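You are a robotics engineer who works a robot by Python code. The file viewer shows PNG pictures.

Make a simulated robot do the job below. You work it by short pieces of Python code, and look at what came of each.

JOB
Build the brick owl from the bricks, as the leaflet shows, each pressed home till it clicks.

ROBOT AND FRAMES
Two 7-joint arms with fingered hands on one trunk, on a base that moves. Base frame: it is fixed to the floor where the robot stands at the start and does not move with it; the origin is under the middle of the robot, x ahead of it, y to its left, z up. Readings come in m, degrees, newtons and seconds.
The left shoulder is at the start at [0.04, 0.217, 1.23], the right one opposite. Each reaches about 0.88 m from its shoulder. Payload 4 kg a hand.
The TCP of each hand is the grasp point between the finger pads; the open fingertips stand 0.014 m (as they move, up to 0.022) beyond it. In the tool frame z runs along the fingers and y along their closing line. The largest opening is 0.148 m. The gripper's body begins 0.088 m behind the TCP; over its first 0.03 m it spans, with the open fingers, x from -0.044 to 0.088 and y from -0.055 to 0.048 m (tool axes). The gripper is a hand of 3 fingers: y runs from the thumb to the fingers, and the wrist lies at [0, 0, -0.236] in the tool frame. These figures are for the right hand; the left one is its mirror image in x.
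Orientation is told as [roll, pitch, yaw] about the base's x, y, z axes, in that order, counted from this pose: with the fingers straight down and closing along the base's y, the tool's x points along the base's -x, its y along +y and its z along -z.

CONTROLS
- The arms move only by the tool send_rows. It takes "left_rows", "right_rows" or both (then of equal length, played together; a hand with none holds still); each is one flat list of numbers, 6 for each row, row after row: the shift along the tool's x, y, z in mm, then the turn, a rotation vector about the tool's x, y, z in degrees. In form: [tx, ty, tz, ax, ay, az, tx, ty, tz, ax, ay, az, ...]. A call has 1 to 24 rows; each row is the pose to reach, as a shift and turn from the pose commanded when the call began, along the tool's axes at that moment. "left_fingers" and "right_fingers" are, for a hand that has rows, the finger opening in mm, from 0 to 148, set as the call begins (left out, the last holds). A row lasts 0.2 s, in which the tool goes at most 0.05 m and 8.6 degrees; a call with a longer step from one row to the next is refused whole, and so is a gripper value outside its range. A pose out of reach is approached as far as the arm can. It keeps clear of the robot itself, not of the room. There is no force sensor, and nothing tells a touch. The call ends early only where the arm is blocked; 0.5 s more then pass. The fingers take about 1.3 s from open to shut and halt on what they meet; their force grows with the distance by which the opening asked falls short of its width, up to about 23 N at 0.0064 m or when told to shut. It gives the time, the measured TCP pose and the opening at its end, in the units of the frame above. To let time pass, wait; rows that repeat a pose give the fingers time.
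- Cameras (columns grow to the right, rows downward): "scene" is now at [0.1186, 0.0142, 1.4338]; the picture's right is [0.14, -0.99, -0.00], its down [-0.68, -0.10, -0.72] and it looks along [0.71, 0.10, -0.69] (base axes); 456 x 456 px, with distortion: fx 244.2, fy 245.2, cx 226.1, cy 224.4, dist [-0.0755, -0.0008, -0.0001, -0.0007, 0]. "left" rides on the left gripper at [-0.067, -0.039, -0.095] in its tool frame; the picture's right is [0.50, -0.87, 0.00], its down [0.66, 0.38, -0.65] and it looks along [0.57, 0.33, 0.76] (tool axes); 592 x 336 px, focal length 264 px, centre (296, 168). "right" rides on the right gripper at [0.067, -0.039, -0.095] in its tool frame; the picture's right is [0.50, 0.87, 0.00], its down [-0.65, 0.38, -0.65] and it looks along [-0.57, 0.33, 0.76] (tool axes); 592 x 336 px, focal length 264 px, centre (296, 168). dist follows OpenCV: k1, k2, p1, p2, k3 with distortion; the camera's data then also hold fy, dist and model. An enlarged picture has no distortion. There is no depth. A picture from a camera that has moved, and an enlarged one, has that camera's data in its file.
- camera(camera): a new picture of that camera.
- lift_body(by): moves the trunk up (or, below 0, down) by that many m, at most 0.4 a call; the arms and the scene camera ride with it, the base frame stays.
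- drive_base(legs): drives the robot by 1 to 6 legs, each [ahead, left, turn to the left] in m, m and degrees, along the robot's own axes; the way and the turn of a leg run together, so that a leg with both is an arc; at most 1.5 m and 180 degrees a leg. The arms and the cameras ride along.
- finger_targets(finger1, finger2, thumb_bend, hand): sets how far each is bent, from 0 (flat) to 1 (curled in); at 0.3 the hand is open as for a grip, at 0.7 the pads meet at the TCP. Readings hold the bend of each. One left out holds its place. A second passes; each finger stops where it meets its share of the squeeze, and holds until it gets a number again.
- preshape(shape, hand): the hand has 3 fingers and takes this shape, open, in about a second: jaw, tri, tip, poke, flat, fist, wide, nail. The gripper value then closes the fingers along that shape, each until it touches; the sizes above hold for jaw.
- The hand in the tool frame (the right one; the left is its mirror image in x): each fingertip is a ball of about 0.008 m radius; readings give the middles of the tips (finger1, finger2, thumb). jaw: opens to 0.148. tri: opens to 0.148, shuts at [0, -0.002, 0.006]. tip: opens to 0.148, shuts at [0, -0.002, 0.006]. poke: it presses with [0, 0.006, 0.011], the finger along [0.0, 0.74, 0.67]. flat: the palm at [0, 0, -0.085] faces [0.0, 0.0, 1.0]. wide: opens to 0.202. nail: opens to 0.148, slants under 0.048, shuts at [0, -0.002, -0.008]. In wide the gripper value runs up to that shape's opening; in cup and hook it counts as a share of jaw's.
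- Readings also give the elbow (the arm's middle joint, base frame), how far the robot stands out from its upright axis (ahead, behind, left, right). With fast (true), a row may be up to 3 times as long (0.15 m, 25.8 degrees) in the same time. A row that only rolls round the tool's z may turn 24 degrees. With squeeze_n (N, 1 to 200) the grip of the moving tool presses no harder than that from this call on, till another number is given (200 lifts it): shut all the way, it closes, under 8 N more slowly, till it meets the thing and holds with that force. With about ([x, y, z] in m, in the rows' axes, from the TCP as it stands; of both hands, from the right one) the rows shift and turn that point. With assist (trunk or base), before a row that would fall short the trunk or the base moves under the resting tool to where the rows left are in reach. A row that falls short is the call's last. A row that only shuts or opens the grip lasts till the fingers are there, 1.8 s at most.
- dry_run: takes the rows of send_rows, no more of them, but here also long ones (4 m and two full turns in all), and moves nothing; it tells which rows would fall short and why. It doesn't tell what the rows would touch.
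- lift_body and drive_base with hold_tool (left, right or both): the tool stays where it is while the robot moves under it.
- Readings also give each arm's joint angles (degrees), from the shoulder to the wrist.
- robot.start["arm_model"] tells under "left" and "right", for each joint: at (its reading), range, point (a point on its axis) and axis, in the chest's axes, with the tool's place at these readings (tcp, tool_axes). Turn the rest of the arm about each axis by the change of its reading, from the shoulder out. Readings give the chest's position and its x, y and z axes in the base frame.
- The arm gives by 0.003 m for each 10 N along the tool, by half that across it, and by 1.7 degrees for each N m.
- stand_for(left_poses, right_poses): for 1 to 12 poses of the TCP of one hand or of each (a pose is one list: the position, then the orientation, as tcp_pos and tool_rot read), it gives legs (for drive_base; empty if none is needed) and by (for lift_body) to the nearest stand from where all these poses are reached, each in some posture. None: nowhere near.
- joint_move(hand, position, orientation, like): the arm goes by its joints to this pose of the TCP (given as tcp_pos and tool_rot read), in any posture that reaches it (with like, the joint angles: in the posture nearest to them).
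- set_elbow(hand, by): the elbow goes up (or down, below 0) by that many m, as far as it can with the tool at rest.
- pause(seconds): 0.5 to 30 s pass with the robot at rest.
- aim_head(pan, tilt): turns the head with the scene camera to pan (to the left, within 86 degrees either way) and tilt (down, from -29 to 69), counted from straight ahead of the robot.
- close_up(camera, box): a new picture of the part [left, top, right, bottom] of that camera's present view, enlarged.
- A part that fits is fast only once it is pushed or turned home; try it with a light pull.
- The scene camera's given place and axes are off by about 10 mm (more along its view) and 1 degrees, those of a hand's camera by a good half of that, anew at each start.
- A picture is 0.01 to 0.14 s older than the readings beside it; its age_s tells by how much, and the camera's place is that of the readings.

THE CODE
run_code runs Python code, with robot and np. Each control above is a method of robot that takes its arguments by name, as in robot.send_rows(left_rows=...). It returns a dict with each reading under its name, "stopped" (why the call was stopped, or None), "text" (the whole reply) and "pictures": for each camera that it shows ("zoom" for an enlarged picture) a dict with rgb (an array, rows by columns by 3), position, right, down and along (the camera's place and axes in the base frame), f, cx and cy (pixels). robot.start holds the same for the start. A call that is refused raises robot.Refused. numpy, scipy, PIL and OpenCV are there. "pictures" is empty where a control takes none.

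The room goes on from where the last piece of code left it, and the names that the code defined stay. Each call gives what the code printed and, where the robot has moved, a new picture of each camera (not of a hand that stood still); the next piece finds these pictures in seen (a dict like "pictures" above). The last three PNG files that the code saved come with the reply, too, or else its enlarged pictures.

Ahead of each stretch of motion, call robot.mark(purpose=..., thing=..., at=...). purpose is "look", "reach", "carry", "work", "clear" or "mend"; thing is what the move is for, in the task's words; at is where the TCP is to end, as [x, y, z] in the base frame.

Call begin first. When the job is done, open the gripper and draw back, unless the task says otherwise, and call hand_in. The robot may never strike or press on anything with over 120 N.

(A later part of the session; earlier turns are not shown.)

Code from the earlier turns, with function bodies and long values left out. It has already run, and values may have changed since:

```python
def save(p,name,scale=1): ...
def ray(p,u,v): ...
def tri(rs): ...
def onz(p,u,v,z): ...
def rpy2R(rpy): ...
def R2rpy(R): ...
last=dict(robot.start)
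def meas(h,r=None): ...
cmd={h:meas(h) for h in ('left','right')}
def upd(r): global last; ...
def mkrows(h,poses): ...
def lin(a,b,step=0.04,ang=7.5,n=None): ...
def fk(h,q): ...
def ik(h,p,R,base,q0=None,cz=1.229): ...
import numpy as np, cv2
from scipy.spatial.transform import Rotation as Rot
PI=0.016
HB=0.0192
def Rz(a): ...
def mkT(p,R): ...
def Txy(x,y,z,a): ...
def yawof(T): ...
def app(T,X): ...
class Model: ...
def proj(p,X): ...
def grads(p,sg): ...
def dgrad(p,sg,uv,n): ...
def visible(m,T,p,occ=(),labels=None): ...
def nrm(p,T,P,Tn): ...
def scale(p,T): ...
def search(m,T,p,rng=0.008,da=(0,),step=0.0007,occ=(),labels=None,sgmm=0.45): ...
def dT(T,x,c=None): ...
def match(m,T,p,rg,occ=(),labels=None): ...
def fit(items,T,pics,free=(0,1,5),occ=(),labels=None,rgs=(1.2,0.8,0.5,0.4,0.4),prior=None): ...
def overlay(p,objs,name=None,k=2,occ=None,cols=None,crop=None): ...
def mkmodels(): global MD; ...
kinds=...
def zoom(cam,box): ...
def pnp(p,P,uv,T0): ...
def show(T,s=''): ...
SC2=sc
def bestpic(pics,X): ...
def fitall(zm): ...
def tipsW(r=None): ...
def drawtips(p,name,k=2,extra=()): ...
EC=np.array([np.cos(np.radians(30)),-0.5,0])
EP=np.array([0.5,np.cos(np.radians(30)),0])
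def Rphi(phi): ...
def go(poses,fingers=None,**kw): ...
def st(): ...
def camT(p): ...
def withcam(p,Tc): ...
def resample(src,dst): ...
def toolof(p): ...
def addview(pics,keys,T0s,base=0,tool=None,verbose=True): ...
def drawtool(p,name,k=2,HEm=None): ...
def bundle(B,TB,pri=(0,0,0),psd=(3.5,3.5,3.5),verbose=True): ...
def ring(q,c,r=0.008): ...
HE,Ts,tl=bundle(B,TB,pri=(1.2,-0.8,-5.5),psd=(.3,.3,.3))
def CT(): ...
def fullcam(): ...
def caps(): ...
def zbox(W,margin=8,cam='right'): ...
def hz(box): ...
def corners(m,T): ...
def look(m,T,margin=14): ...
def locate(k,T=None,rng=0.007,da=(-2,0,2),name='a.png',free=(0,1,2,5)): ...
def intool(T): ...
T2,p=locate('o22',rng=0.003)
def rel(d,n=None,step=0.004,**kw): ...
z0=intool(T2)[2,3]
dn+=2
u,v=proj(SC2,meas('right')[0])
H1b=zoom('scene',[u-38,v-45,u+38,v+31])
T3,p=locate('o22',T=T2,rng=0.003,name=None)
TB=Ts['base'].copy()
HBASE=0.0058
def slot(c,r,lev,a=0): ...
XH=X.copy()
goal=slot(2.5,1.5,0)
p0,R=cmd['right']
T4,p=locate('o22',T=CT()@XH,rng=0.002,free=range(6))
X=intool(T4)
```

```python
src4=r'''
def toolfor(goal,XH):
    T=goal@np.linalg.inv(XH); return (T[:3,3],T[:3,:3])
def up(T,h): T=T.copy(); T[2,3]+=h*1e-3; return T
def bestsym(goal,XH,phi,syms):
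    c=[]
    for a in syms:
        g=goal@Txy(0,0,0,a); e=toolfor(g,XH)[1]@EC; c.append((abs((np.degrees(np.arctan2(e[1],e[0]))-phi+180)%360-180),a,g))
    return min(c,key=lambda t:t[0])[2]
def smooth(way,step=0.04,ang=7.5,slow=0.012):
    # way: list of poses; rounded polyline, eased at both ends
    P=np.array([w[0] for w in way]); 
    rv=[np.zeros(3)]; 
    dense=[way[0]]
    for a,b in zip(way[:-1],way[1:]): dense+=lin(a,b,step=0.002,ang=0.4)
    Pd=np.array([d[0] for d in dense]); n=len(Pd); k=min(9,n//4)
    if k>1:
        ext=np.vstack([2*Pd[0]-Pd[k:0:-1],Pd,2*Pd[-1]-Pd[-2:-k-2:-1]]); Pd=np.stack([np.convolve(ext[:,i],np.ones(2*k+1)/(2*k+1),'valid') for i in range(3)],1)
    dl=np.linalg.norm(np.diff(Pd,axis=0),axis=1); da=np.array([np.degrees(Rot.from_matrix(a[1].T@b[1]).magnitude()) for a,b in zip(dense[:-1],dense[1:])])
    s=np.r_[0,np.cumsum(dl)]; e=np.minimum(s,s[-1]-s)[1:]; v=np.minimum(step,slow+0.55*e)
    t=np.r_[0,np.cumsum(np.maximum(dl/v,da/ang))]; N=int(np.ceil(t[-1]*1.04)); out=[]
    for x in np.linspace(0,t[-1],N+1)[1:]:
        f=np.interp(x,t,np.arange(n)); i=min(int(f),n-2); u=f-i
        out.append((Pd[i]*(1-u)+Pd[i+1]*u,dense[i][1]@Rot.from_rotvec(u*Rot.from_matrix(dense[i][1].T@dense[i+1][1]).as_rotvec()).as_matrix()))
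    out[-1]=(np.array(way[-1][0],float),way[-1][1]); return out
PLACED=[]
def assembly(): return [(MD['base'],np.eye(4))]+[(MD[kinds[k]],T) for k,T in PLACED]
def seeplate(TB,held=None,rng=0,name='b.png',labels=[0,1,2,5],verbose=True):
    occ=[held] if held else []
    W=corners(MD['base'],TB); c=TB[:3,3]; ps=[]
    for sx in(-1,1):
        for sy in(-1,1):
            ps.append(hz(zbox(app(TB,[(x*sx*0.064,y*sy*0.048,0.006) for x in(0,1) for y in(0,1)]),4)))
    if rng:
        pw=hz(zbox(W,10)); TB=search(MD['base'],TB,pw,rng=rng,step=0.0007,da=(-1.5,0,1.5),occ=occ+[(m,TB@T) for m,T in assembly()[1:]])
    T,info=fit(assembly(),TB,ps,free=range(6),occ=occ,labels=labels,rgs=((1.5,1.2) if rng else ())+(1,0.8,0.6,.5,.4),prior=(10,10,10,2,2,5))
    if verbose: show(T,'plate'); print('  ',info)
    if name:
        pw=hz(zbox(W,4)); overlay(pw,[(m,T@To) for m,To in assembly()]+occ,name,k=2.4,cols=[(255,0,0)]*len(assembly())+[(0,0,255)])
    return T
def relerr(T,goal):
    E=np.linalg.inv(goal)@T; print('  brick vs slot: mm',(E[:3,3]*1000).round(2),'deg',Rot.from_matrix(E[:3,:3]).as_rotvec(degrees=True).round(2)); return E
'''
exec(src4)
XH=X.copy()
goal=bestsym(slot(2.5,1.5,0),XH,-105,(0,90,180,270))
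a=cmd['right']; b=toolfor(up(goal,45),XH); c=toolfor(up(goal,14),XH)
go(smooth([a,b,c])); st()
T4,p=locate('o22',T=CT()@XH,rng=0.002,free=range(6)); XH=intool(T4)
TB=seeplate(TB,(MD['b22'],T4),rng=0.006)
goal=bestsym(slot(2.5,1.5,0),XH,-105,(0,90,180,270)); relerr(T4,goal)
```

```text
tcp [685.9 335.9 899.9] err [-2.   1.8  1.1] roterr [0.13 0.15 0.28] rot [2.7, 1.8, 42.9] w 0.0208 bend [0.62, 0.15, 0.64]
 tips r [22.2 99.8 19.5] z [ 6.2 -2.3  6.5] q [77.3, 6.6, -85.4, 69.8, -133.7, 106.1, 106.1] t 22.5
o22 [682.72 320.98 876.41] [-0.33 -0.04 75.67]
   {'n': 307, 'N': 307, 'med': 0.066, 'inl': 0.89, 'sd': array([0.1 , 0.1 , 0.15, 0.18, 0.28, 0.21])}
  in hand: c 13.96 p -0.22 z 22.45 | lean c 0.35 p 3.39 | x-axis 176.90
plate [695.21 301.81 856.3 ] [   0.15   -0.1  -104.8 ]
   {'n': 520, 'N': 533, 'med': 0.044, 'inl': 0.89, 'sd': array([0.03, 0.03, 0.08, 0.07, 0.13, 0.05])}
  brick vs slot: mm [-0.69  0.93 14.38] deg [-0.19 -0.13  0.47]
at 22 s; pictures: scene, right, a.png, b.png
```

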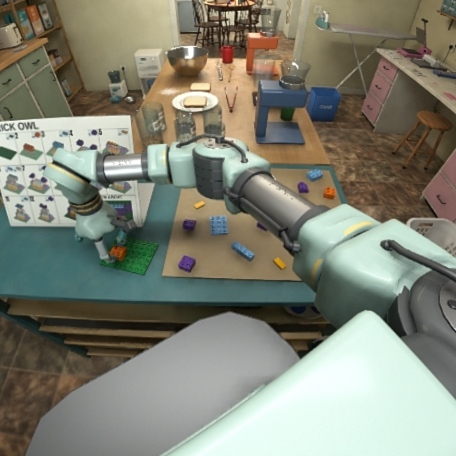

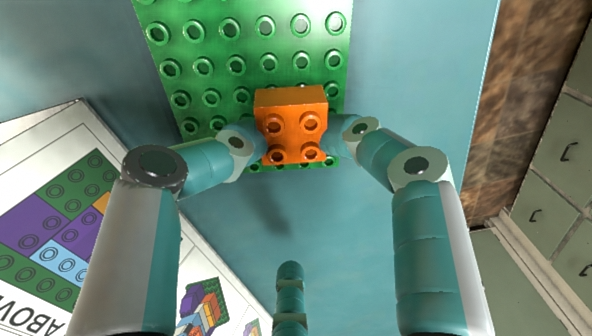

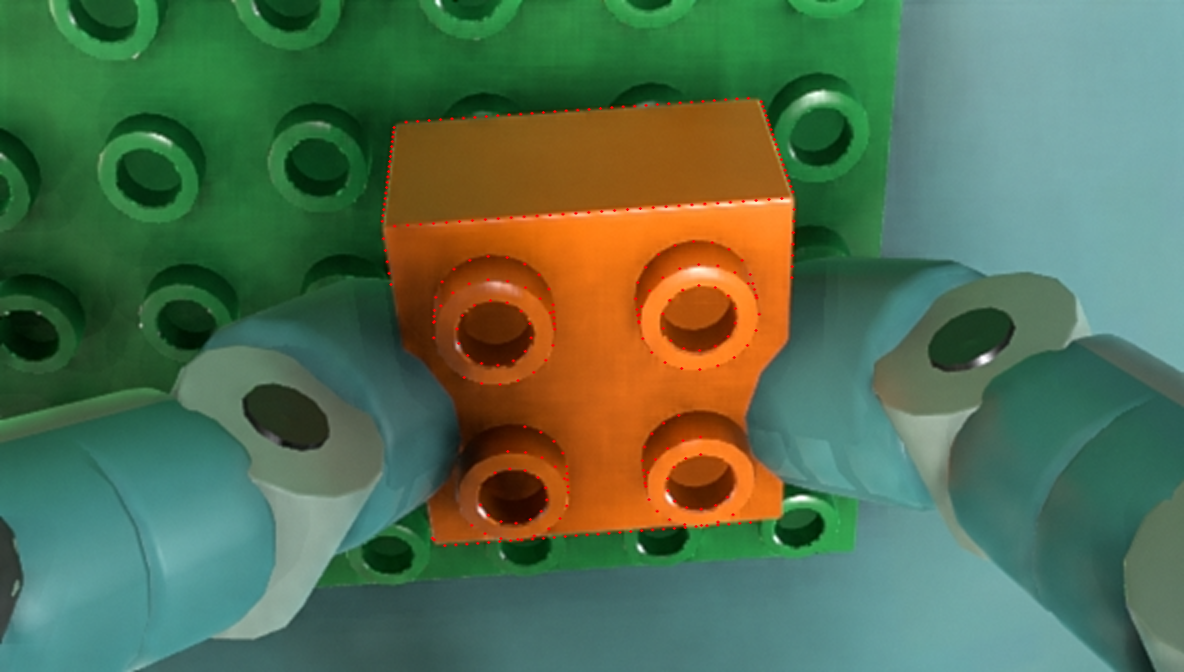

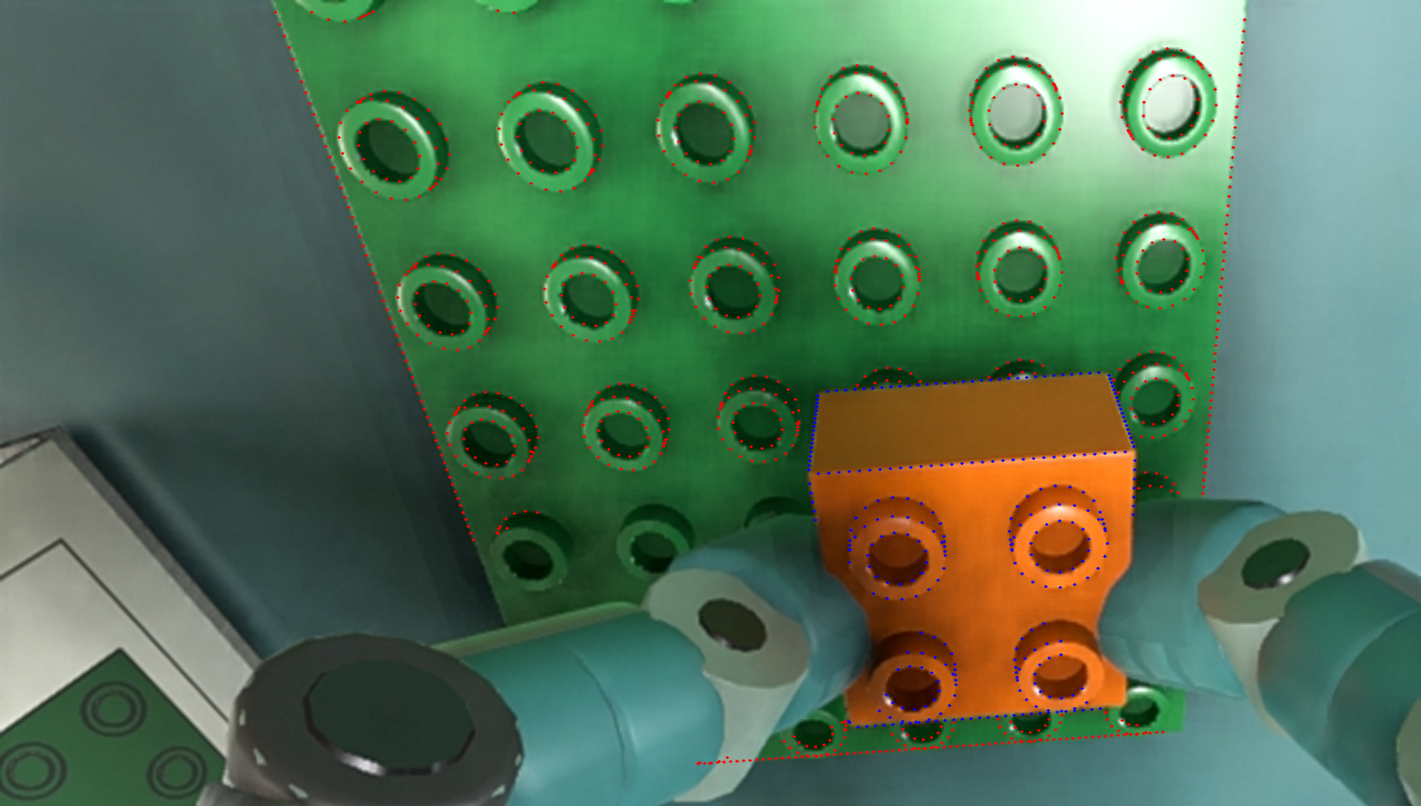

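```python
src5=r'''
def measure(k,g,name=None,pn='b.png',rng=0):
    global XH,TB
    T,p=locate(k,T=CT()@XH,rng=0.0015,da=(0,),free=range(6),name=name); XH=intool(T)
    TB=seeplate(TB,(MD[kinds[k]],T),rng=rng,name=pn)
    E=relerr(T,slot(*g)); return T,E
def toslot(g,h,n=2,hold=0):
    ps=lin(cmd['right'],toolfor(up(slot(*g),h),XH),n=n); return go(ps+[ps[-1]]*hold)
'''
exec(src5)
g=(2.5,1.5,0,round(yawof(np.linalg.inv(TB)@goal)/90)*90); print(g)
toslot(g,5.5,n=3,hold=1); st()
T,E=measure('o22',g)
```

```text
(2.5, 1.5, 0, 180)
tcp [687.9 332.7 890.5] err [-1.3 -1.8  0.6] roterr [ 0.07 -0.06  0.25] rot [2.6, 1.9, 42.4] w 0.0208 bend [0.62, 0.15, 0.64]
 tips r [22.2 99.8 19.5] z [ 6.2 -2.3  6.5] q [76.5, 6.7, -85.4, 69.1, -133.8, 105.4, 106.3] t 24.2
o22 [683.82 321.38 867.52] [-0.18  0.08 75.21]
   {'n': 307, 'N': 307, 'med': 0.065, 'inl': 0.87, 'sd': array([0.1 , 0.1 , 0.16, 0.18, 0.28, 0.21])}
  in hand: c 13.96 p -0.23 z 22.46 | lean c 0.36 p 3.42 | x-axis 176.89
plate [694.74 301.89 857.21] [   0.38    0.08 -104.96]
   {'n': 463, 'N': 556, 'med': 0.08, 'inl': 0.62, 'sd': array([0.03, 0.06, 0.07, 0.09, 0.15, 0.08])}
  brick vs slot: mm [ 0.02 -0.49  4.59] deg [0.2  0.16 0.17]
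at 24 s; pictures: scene, right, b.png
```

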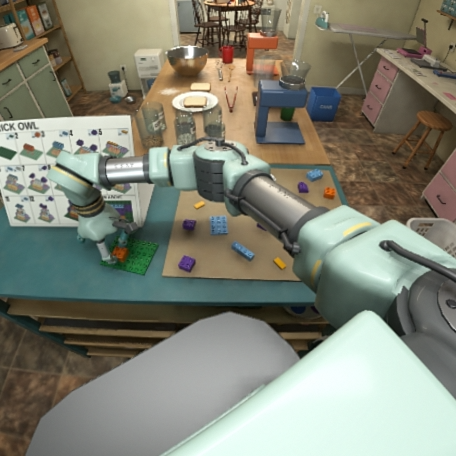

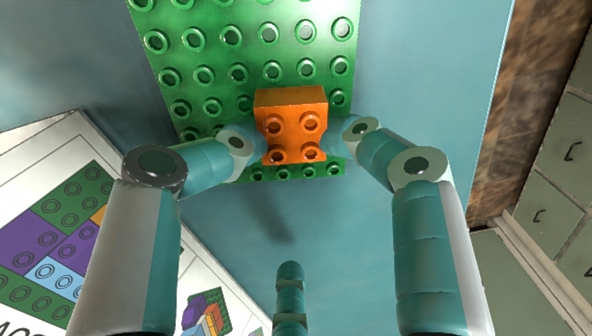

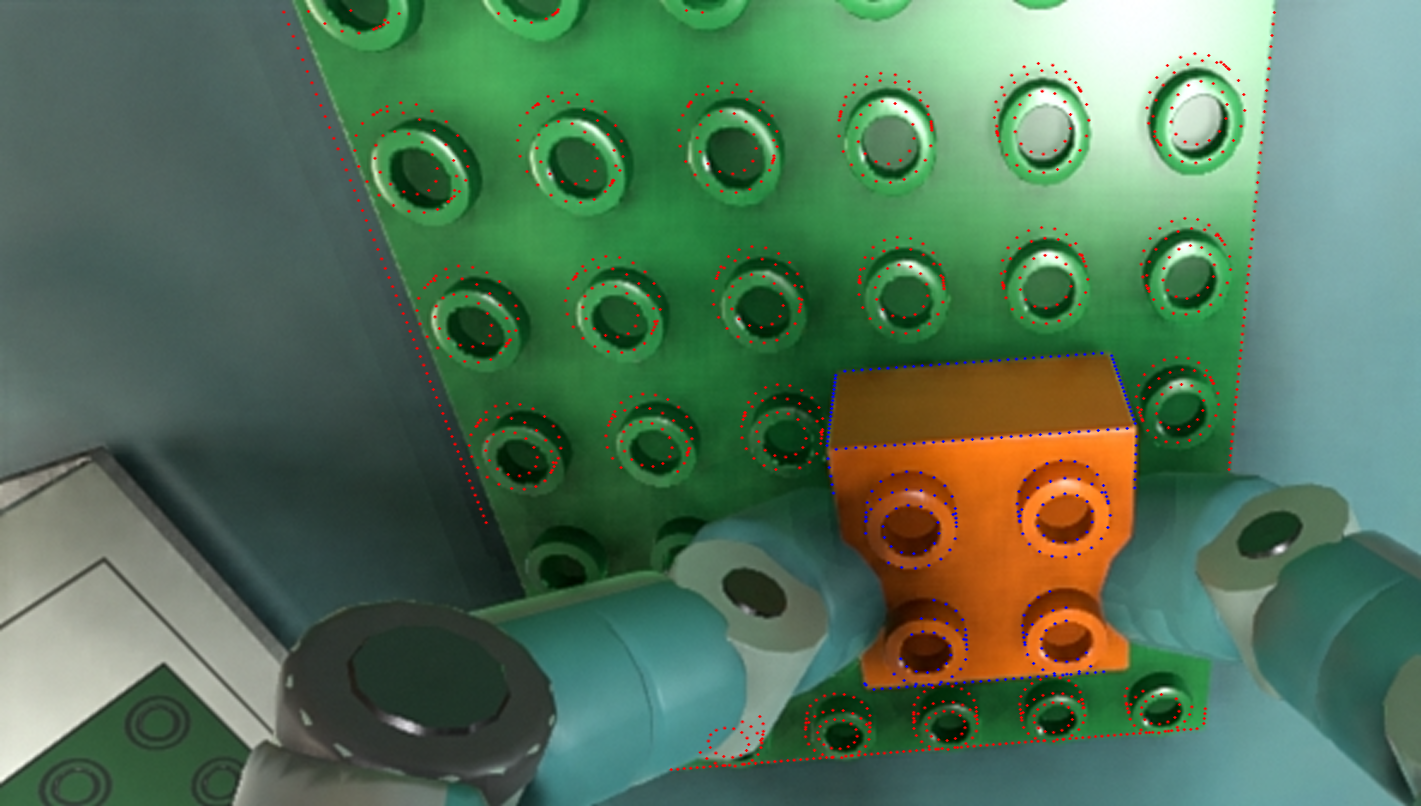

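```python
import time
src6=r'''
def score(items,T,ps,occ=(),D=None,sgmm=0.22,labels=None,npt=500):
    placed=[(m,T@To) for m,To in items]; D=np.zeros((1,3)) if D is None else D; tot=np.zeros(len(D)); n_=0
    for p in ps:
        Ws=[];Ns=[]
        for m,Tw in placed:
            P,Tn,L=visible(m,Tw,p,list(occ)+placed,labels)
            if len(P): Ws.append(app(Tw,P)); Ns.append(nrm(p,Tw,P,Tn)[1])
        if not Ws: continue
        W=np.vstack(Ws);N=np.vstack(Ns);k=max(1,len(W)//npt)|1;W=W[::k];N=N[::k]
        sg=round(max(0.7,sgmm*scale(p,T)),1)
        tot+=np.sqrt(dgrad(p,sg,proj(p,W[None]+D[:,None]),N[None])).sum(1); n_+=len(W)
    return tot/max(n_,1)
def robustfit(items,T,ps,occ=(),rng=0.0021,zr=0.0021,free=range(6),prior=(10,10,10,2,2,5),labels=None,nst=3,step=0.0007):
    if isinstance(items,Model): items=[(items,np.eye(4))]
    g=np.arange(-rng,rng+1e-9,step); D=np.array([(x,y,z) for x in g for y in g for z in np.arange(-zr,zr+1e-9,0.0007)])
    s=score(items,T,ps,occ,D,sgmm=0.33,npt=130); starts=[]
    for i in np.argsort(-s):
        if all(np.linalg.norm(D[i]-d)>0.0013 for d in starts): starts.append(D[i])
        if len(starts)>=nst: break
    best=None
    for d in starts:
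        T1=T.copy();T1[:3,3]+=d
        T1,info=fit(items,T1,ps,free=free,occ=occ,labels=labels,rgs=(0.9,0.7,0.5,.4),prior=prior)
        sc=score(items,T1,ps,occ)[0]
        if best is None or sc>best[0]: best=(sc,T1,info)
    T1,info=fit(items,best[1],ps,free=free,occ=occ,labels=labels,rgs=(0.4,.35),prior=prior); info['score']=round(float(best[0]),3)
    return T1,info
def seeplate(TB,held=None,rng=0,name='b.png',labels=[0,1,2,4,5],verbose=True,focus=None):
    occ=[held] if held else []; ps=[]
    for sx in(-1,1):
        for sy in(-1,1):
            ps.append(hz(zbox(app(TB,[(x*sx*0.064,y*sy*0.048,z) for x in(0,1) for y in(0,1) for z in (0.006,ZTOP[0])]),4)))
    T,info=robustfit(assembly(),TB,ps,occ,rng=max(rng,0.0021),labels=labels)
    if verbose: show(T,'plate'); print('  ',info)
    if name:
        W=np.vstack([corners(m,T@To) for m,To in assembly()]+[corners(*o) for o in occ])
        pw=hz(zbox(W,4)); overlay(pw,[(m,T@To) for m,To in assembly()]+occ,name,k=2.4,cols=[(255,0,0)]*len(assembly())+[(0,0,255)])
    return T
ZTOP=[0.006]
def measure(k,g,name=None,pn='b.png',rng=0):
    global XH,TB
    m=MD[kinds[k]]; T=CT()@XH; p=look(m,T,14)
    T,info=robustfit(m,T,[p],rng=0.0014,zr=0.0014,free=range(5) if kinds[k]=='round' else range(6),prior=(10,10,10,5,5,5),nst=2); print(k,info); XH=intool(T)
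    if name: overlay(p,[(m,T)],name,k=2)
    TB=seeplate(TB,(m,T),rng=rng,name=pn)
    E=relerr(T,slot(*g)); return T,E
'''
exec(src6)
t=time.time(); T,E=measure('o22',g); print(time.time()-t)
```

```text
o22 {'n': 306, 'N': 307, 'med': 0.062, 'inl': 0.86, 'sd': array([0.11, 0.11, 0.16, 0.19, 0.3 , 0.22]), 'score': 0.283}
  in hand: c 13.91 p -0.23 z 22.55 | lean c 0.36 p 3.45 | x-axis 176.91
plate [694.71 303.63 855.75] [  -0.09   -0.02 -104.68]
   {'n': 972, 'N': 1006, 'med': 0.08, 'inl': 0.72, 'sd': array([0.03, 0.03, 0.07, 0.07, 0.11, 0.04]), 'score': 0.227}
  brick vs slot: mm [-1.55 -0.95  5.87] deg [-0.3   0.07 -0.13]
7.11591100692749
at 24 s; pictures: b.png
```

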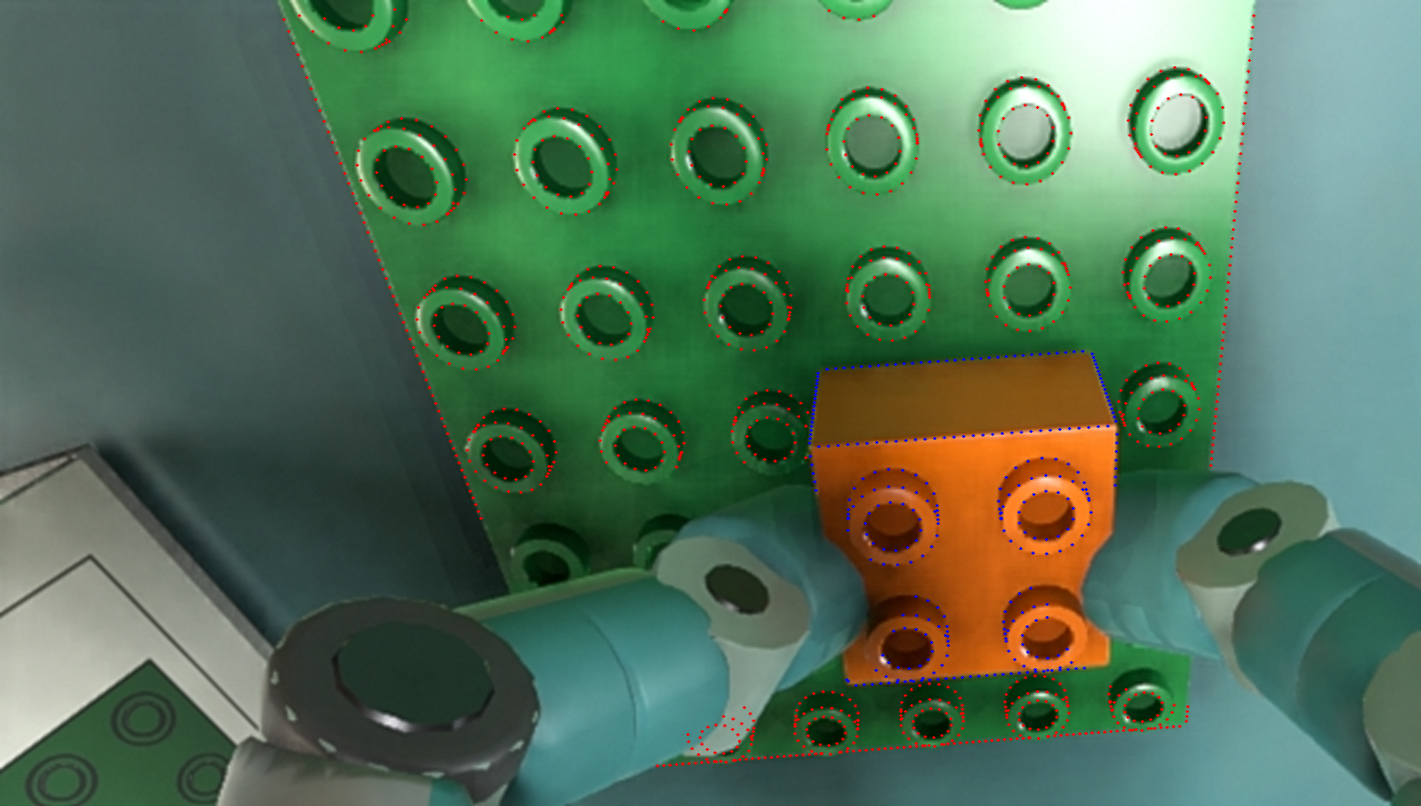

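```python
toslot(g,4.6,n=2,hold=1); st()
T,E=measure('o22',g,pn=None)
```

```text
tcp [687.9 333.5 889.8] err [-0.8 -2.7  1.2] roterr [ 0.01 -0.27  0.12] rot [2.7, 1.9, 42.4] w 0.0208 bend [0.62, 0.15, 0.64]
 tips r [22.2 99.8 19.5] z [ 6.2 -2.3  6.5] q [76.5, 6.4, -85.5, 68.7, -133.9, 105.3, 106.2] t 24.9
o22 {'n': 306, 'N': 307, 'med': 0.058, 'inl': 0.89, 'sd': array([0.11, 0.11, 0.16, 0.19, 0.29, 0.22]), 'score': 0.285}
  in hand: c 13.93 p -0.21 z 22.52 | lean c 0.34 p 3.35 | x-axis 176.84
plate [694.42 304.12 855.36] [  -0.33    0.1  -104.55]
   {'n': 940, 'N': 979, 'med': 0.074, 'inl': 0.72, 'sd': array([0.03, 0.03, 0.07, 0.07, 0.1 , 0.04]), 'score': 0.223}
  brick vs slot: mm [-0.36 -0.36  4.92] deg [-0.15  0.14 -0.06]
at 25 s; pictures: scene, 107_zoom.png, 108_zoom.png, 109_zoom.png
```

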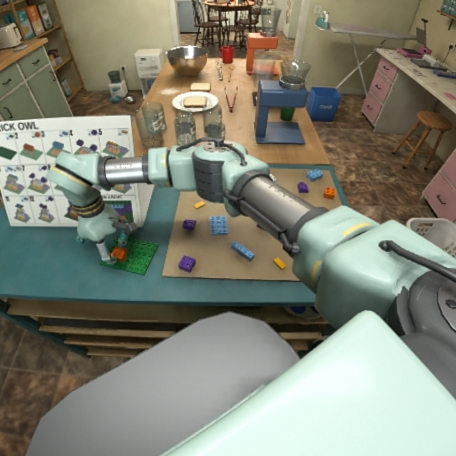

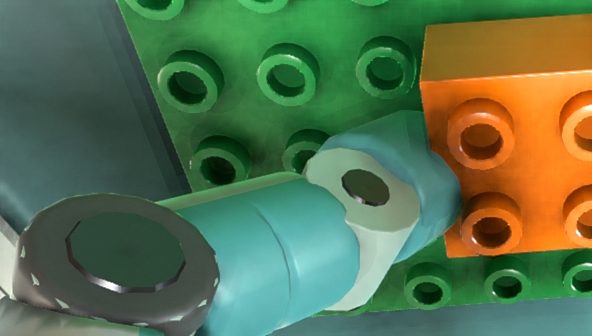

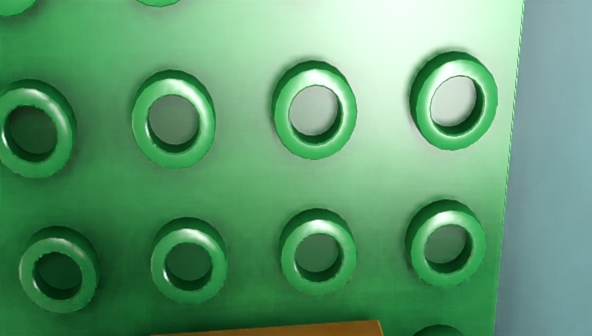

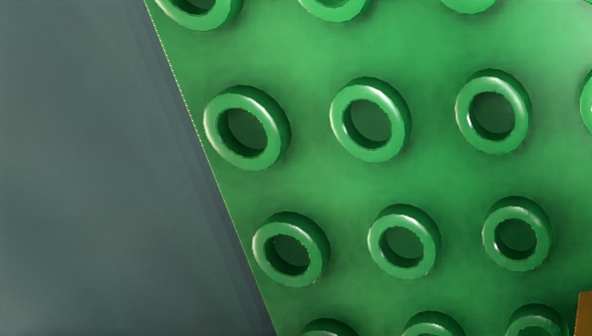

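```python
robot.mark(purpose='work',thing='orange 2x2 brick',at=[float(x) for x in toolfor(slot(*g),XH)[0]])
TB0=TB.copy(); XH0=XH.copy()
toslot(g,0,n=3,hold=1); st()
T,E=measure('o22',g,rng=0.003)
```

```text
tcp [687.  334.7 889.2] err [-1.4 -1.9  5.5] roterr [-0.35  0.13 -0.05] rot [2.9, 2.4, 42.3] w 0.0212 bend [0.62, 0.15, 0.64]
 tips r [22.2 99.8 19.5] z [ 6.2 -2.3  6.5] q [76.2, 6.1, -85.4, 67.6, -133.4, 105.1, 105.4] t 25.8
o22 {'n': 312, 'N': 313, 'med': 0.07, 'inl': 0.82, 'sd': array([0.11, 0.11, 0.16, 0.2 , 0.3 , 0.21]), 'score': 0.287}
  in hand: c 14.25 p -0.25 z 21.83 | lean c -0.47 p 3.86 | x-axis 176.92
plate [694.47 303.96 852.37] [  -0.02    0.43 -104.51]
   {'n': 964, 'N': 997, 'med': 0.072, 'inl': 0.72, 'sd': array([0.03, 0.03, 0.07, 0.07, 0.1 , 0.04]), 'score': 0.224}
  brick vs slot: mm [-0.1  -0.03  3.67] deg [-0.15  1.17 -0.07]
at 26 s; pictures: scene, b.png
```

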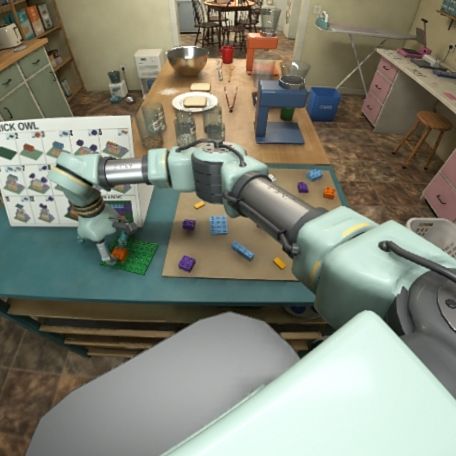

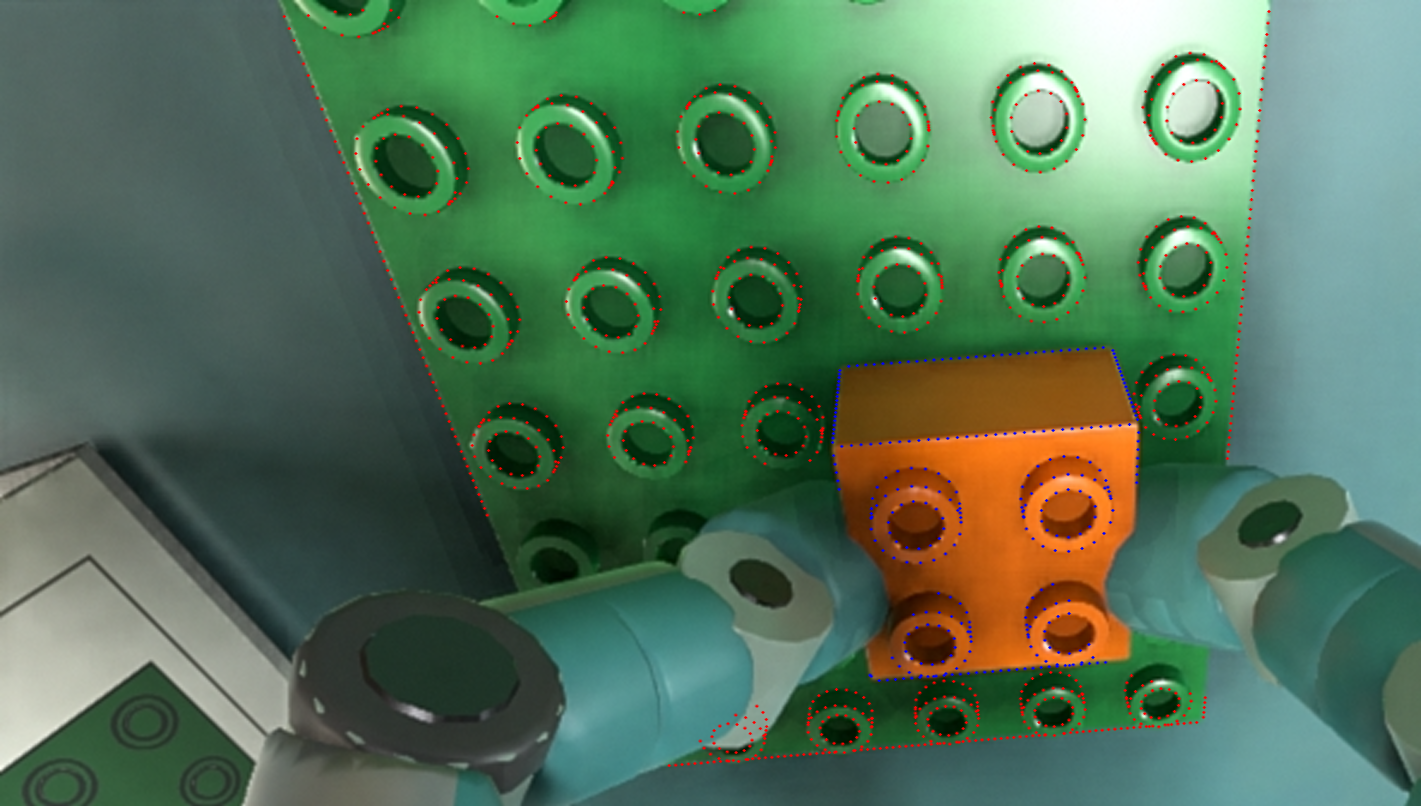

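```python
for i in range(3):
    p0,R=cmd['right']; go([(p0+[0,0,-0.0015],R),(p0+[0,0,-0.003],R),(p0+[0,0,-0.003],R)]); st()
    TB=up(TB,-1.5)
    T,E=measure('o22',g,rng=0.0028); print('force ~',(TB0[2,3]-TB[2,3])/0.0003)
    if E[2,3]<0.001 or XH[2,3]<0.0185: break
```

```text
tcp [685.7 336.1 886.3] err [-2.7 -0.5  5.6] roterr [-0.01 -0.1   0.15] rot [3.0, 2.0, 42.5] w 0.0216 bend [0.62, 0.15, 0.63]
 tips r [22.5 99.8 20.6] z [ 7.9 -2.3  6.1] q [75.9, 6.2, -85.2, 67.8, -133.6, 104.6, 105.6] t 27.1
o22 {'n': 323, 'N': 325, 'med': 0.064, 'inl': 0.83, 'sd': array([0.1 , 0.11, 0.16, 0.2 , 0.3 , 0.2 ]), 'score': 0.282}
  in hand: c 15.06 p -0.35 z 20.37 | lean c -4.21 p 3.91 | x-axis 177.12
plate [694.41 303.08 851.69] [   0.      0.04 -104.6 ]
   {'n': 951, 'N': 979, 'med': 0.069, 'inl': 0.71, 'sd': array([0.03, 0.03, 0.07, 0.07, 0.1 , 0.04]), 'score': 0.224}
  brick vs slot: mm [-0.15  0.01  2.93] deg [0.02 4.52 0.07]
force ~ 12.232935271690634
tcp [687.3 335.3 887.9] err [-1.1 -1.3 10.2] roterr [ 0.19 -0.46  0.05] rot [2.9, 1.6, 42.4] w 0.0212 bend [0.62, 0.15, 0.65]
 tips r [22.5 99.8 19.1] z [ 7.9 -2.3  6.6] q [76.0, 6.2, -85.3, 67.8, -133.8, 104.5, 105.9] t 28.4
o22 {'n': 306, 'N': 307, 'med': 0.061, 'inl': 0.84, 'sd': array([0.1 , 0.11, 0.16, 0.2 , 0.3 , 0.2 ]), 'score': 0.289}
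  in hand: c 14.89 p 0.16 z 21.22 | lean c -4.78 p 3.07 | x-axis 176.96
plate [693.95 303.43 847.84] [  -0.42   -0.13 -104.45]
   {'n': 958, 'N': 997, 'med': 0.07, 'inl': 0.71, 'sd': array([0.03, 0.03, 0.07, 0.07, 0.1 , 0.04]), 'score': 0.223}
  brick vs slot: mm [-0.16  0.05  2.89] deg [0.47 4.87 0.06]
force ~ 25.073280107228427
tcp [689.9 334.1 887.8] err [ 1.5 -2.5 13.1] roterr [-0.04 -0.81 -0.24] rot [2.5, 1.5, 42.1] w 0.0205 bend [0.61, 0.15, 0.67]
 tips r [22.9 99.8 16.6] z [ 8.  -2.3  7.9] q [76.1, 6.0, -85.5, 67.5, -134.0, 104.6, 106.0] t 29.7
o22 {'n': 302, 'N': 304, 'med': 0.061, 'inl': 0.83, 'sd': array([0.11, 0.11, 0.17, 0.21, 0.31, 0.22]), 'score': 0.289}
  in hand: c 14.11 p 1.78 z 21.75 | lean c -5.11 p 2.76 | x-axis 176.45
plate [692.69 304.82 844.3 ] [  -0.72   -0.04 -104.15]
   {'n': 954, 'N': 995, 'med': 0.074, 'inl': 0.72, 'sd': array([0.03, 0.03, 0.07, 0.07, 0.1 , 0.04]), 'score': 0.223}
  brick vs slot: mm [-0.22  0.05  2.89] deg [0.54 5.27 0.25]
force ~ 36.88015505431001
at 30 s; pictures: scene, b.png
```

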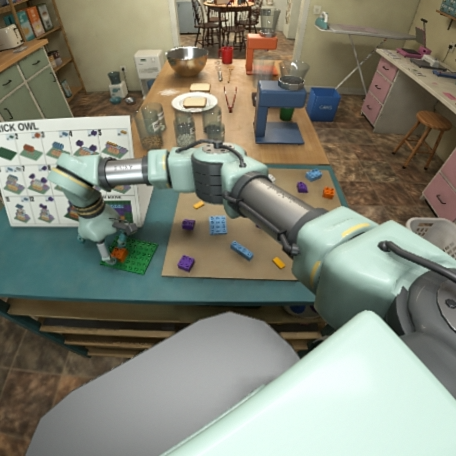

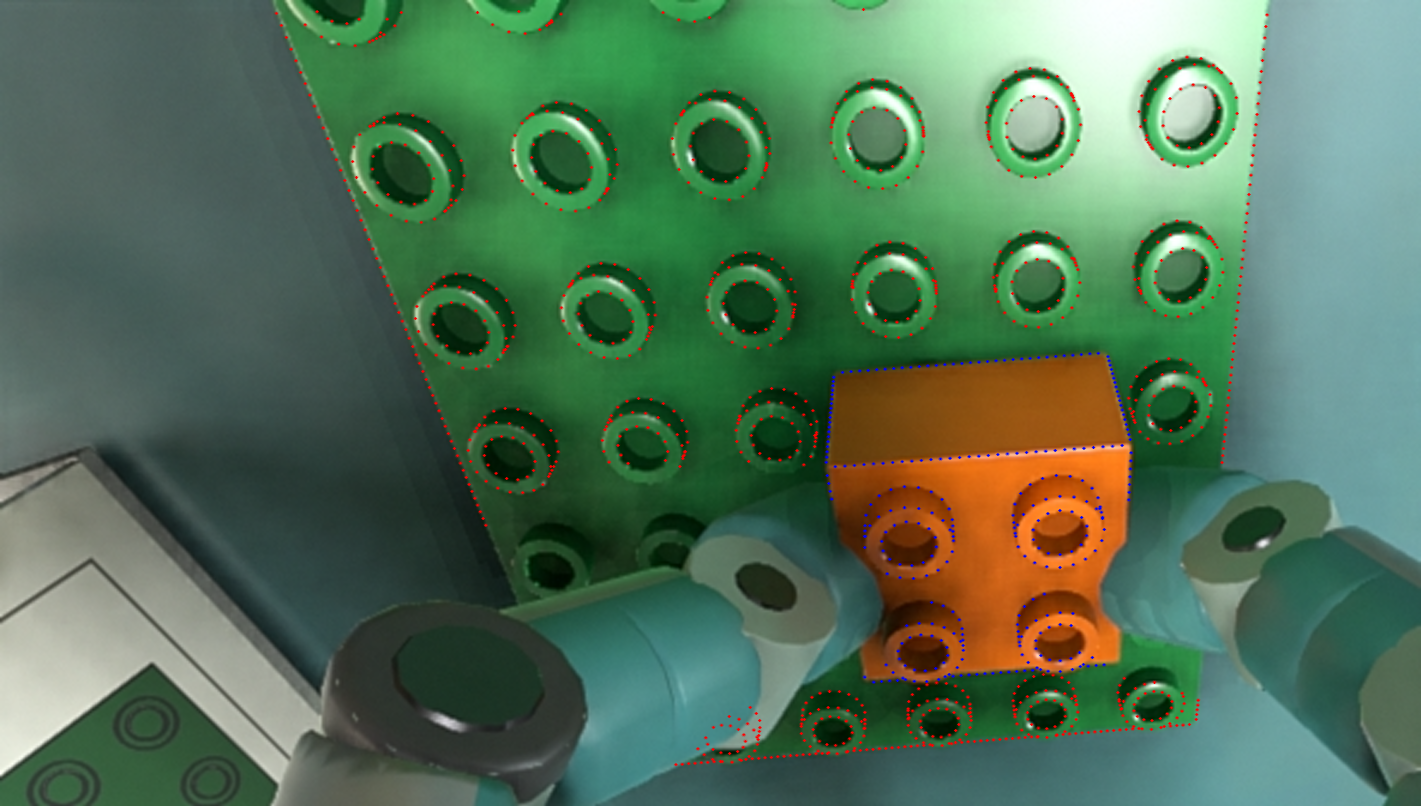

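```python
robot.mark(purpose='work',thing='orange 2x2 brick',at=[float(x) for x in cmd['right'][0]+[0,0,0.035]])
p0,R=cmd['right']; go([(p0+[0,0,z],R) for z in(0.004,0.008,0.0105,0.0105)]); st()
r=upd(robot.finger_targets(finger1=0.55,thumb_bend=0.55,hand='right')); st()
TB=TB0.copy(); XH=np.linalg.inv(CT())@up(slot(*g),3)@mkT([0,0,0],Rot.from_euler('y',4,degrees=True).as_matrix())
T,E=measure('o22',g,rng=0.0028)
```

```text
tcp [688.6 335.  886.6] err [ 0.2 -1.6  1.4] roterr [ 0.06 -0.17  0.15] rot [3.0, 1.9, 42.5] w 0.0213 bend [0.62, 0.15, 0.67]
 tips r [23.3 99.8 14.9] z [ 7.1 -2.3  6.4] q [76.2, 6.3, -85.3, 68.2, -133.6, 104.7, 105.8] t 31.2
tcp [688.1 334.1 884.9] err [-0.3 -2.5 -0.3] roterr [-0.    0.04  0.15] rot [3.1, 2.1, 42.5] w 0.0467 bend [0.55, 0.15, 0.55]
 tips r [34.5 99.8 34.8] z [ 6.7 -2.3  6.2] q [76.0, 6.4, -85.2, 68.2, -133.5, 104.6, 105.9] t 32.7
o22 {'n': 274, 'N': 391, 'med': 0.08, 'inl': 0.52, 'sd': array([0.14, 0.19, 0.24, 0.29, 0.43, 0.24]), 'score': 0.163}
  in hand: c 13.57 p 1.75 z 20.06 | lean c -4.60 p 3.86 | x-axis 177.58
plate [691.21 305.24 855.91] [  -1.4    -0.1  -105.21]
   {'n': 777, 'N': 1091, 'med': 0.096, 'inl': 0.49, 'sd': array([0.04, 0.05, 0.11, 0.1 , 0.12, 0.05]), 'score': 0.136}
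  brick vs slot: mm [-0.   -1.24  3.32] deg [-1.36  4.76  0.19]
at 33 s; pictures: scene, right, b.png
```

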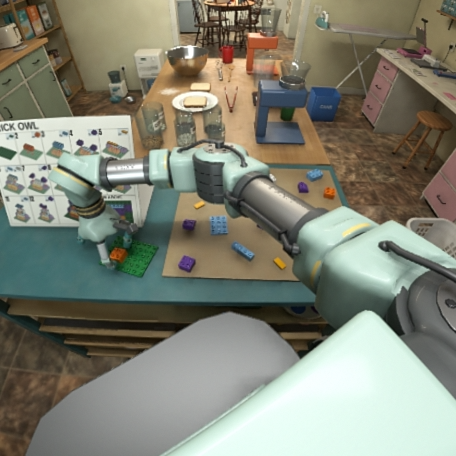

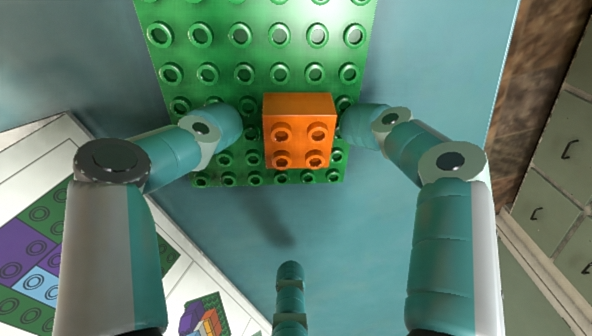

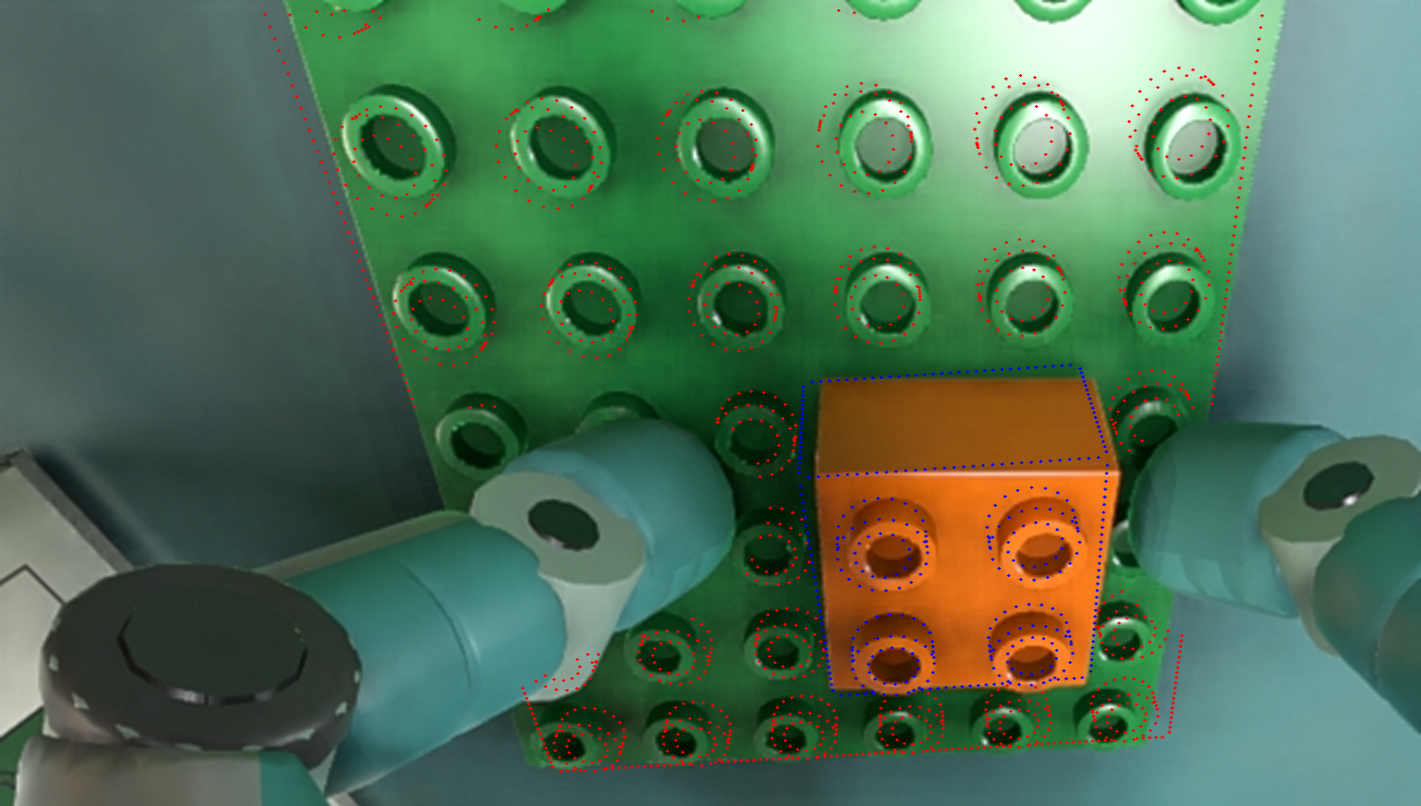

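```python
src7=r'''
def coarse(items,T,p,occ=(),rng=0.007,da=range(-6,7,1),step=0.0007):
    g=np.arange(-rng,rng+1e-9,step); D=np.array([(x,y,0) for x in g for y in g]); best=(-1,T)
    for a in da:
        Ta=dT(T,[0,0,0,0,0,a]); s=score(items,Ta,[p],occ,D,sgmm=0.45,npt=260); i=s.argmax()
        if s[i]>best[0]: Tb=Ta.copy(); Tb[:3,3]+=D[i]; best=(s[i],Tb)
    return best[1]
def level(T): return Txy(*T[:3,3],yawof(T))
def seeplate(TB,held=None,rng=0,name='b.png',labels=[0,1,2,4,5],verbose=True,zr=0.0021,da=range(-5,6,1)):
    occ=[held] if held else []; ps=[]
    if rng>0.003:
        W=np.vstack([corners(m,TB@To) for m,To in assembly()]); TB=coarse(assembly(),TB,hz(zbox(W,15)),occ,rng=rng,da=da)
    for sx in(-1,1):
        for sy in(-1,1):
            ps.append(hz(zbox(app(TB,[(x*sx*0.064,y*sy*0.048,z) for x in(0,1) for y in(0,1) for z in (0.006,ZTOP[0])]),4)))
    T,info=robustfit(assembly(),TB,ps,occ,rng=0.0021,zr=zr,labels=labels)
    if verbose: show(T,'plate'); print('  ',info)
    if name:
        W=np.vstack([corners(m,T@To) for m,To in assembly()]+[corners(*o) for o in occ])
        pw=hz(zbox(W,4)); overlay(pw,[(m,T@To) for m,To in assembly()]+occ,name,k=2.4,cols=[(255,0,0)]*len(assembly())+[(0,0,255)])
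    return T
def check(k,g,E0,rng=0,name='b.png',zr=0.0021):
    """brick k is not in the hand: measure the plate, then the brick against its slot"""
    global TB
    m=MD[kinds[k]]; TB=seeplate(TB,(m,slot(*g)@E0),rng=rng,name=None,zr=zr)
    T=slot(*g)@E0; occ=[(mm,TB@To) for mm,To in assembly()]; p=look(m,T,14)
    T,info=robustfit(m,T,[p],occ[1:],rng=0.0007,zr=0.0042,free=range(5) if kinds[k]=='round' else range(6),prior=(10,10,10,5,5,5),nst=3); print(k,info)
    if name:
        W=np.vstack([corners(*o) for o in occ[1:]]+[corners(m,T)])
        overlay(hz(zbox(W,25)),occ+[(m,T)],name,k=2.2,cols=[(255,0,0)]*len(occ)+[(0,0,255)])
    return relerr(T,slot(*g))
'''
exec(src7)
E0=mkT([0,0,0.003],Rot.from_euler('y',4.5,degrees=True).as_matrix())
TB=level(TB0); E=check('o22',g,E0,rng=0.008)
```

```text
plate [690.86 305.57 856.04] [   0.2     0.11 -108.53]
   {'n': 1009, 'N': 1025, 'med': 0.073, 'inl': 0.77, 'sd': array([0.02, 0.03, 0.07, 0.07, 0.09, 0.03]), 'score': 0.222}
o22 {'n': 388, 'N': 391, 'med': 0.057, 'inl': 0.83, 'sd': array([0.08, 0.1 , 0.14, 0.2 , 0.26, 0.15]), 'score': 0.293}
  brick vs slot: mm [-0.2  -0.06  2.96] deg [ 0.93  5.24 -0.05]
at 33 s; pictures: b.png
```

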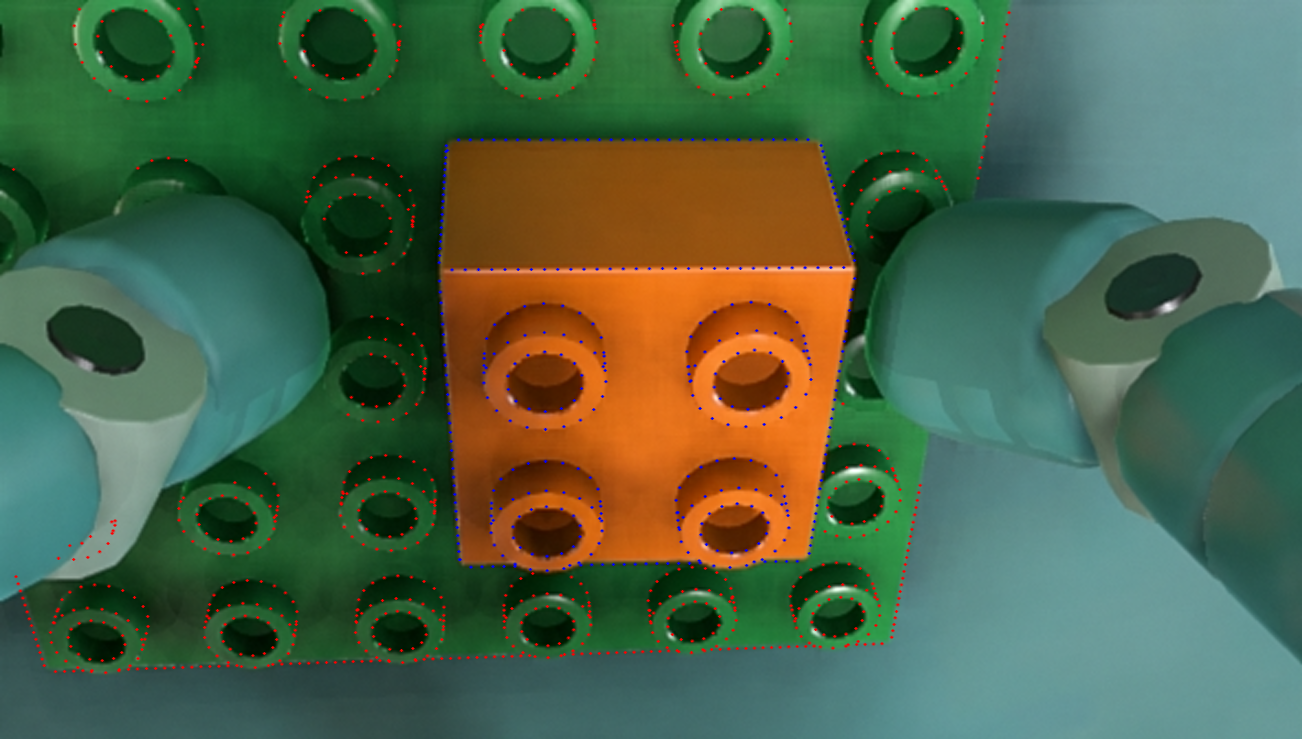

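```python
TB=level(TB)
def presspose(g,phi,c,zt,p=0):
    """tool upright, brick-top centre at in-hand (c,p,zt) mm; g[4] optional"""
    R=Rphi(phi); return (g-R@(EC*c+EP*p+np.array([0,0,zt]))*1e-3,R)
top=app(slot(*g),[0,0,HB]); phi=yawof(TB)
pp=presspose(top,phi,5.5,33)
p0,R=cmd['right']; go([(p0+[0,0,0.008],R),(p0+[0,0,0.018],R)]+lin((p0+[0,0,0.018],R),pp,n=3))
r=upd(robot.finger_targets(finger1=0.70,thumb_bend=0.70,hand='right')); st(); print(last['right_fingertips'])
p=hz([220,90,370,200]); save(p,'a.png',2)
def szoom(X,h=38):
    u,v=proj(robot.camera(camera='scene')['pictures']['scene'],X); return zoom('scene',[u-h,v-h,u+h,v+h])
save(szoom(top+[0,0,0.01]),'c.png',2)
```

```text
tcp [681.5 329.2 916.6] err [-1.  -1.8  2.6] roterr [-0.14  0.01  0.03] rot [-0.1, 0.1, 41.5] w 0.0 bend [0.69, 0.15, 0.7]
 tips r [ 8.5 99.8  8.2] z [ 5.6 -2.3  5.6] q [79.5, 7.3, -86.7, 74.8, -135.4, 108.2, 111.1] t 35.7
[[0.0071, 0.0047, 0.0056], [-0.0864, 0.05, -0.0023], [0.0003, -0.0082, 0.0056]]
at 36 s; pictures: scene, right, a.png, c.png
```

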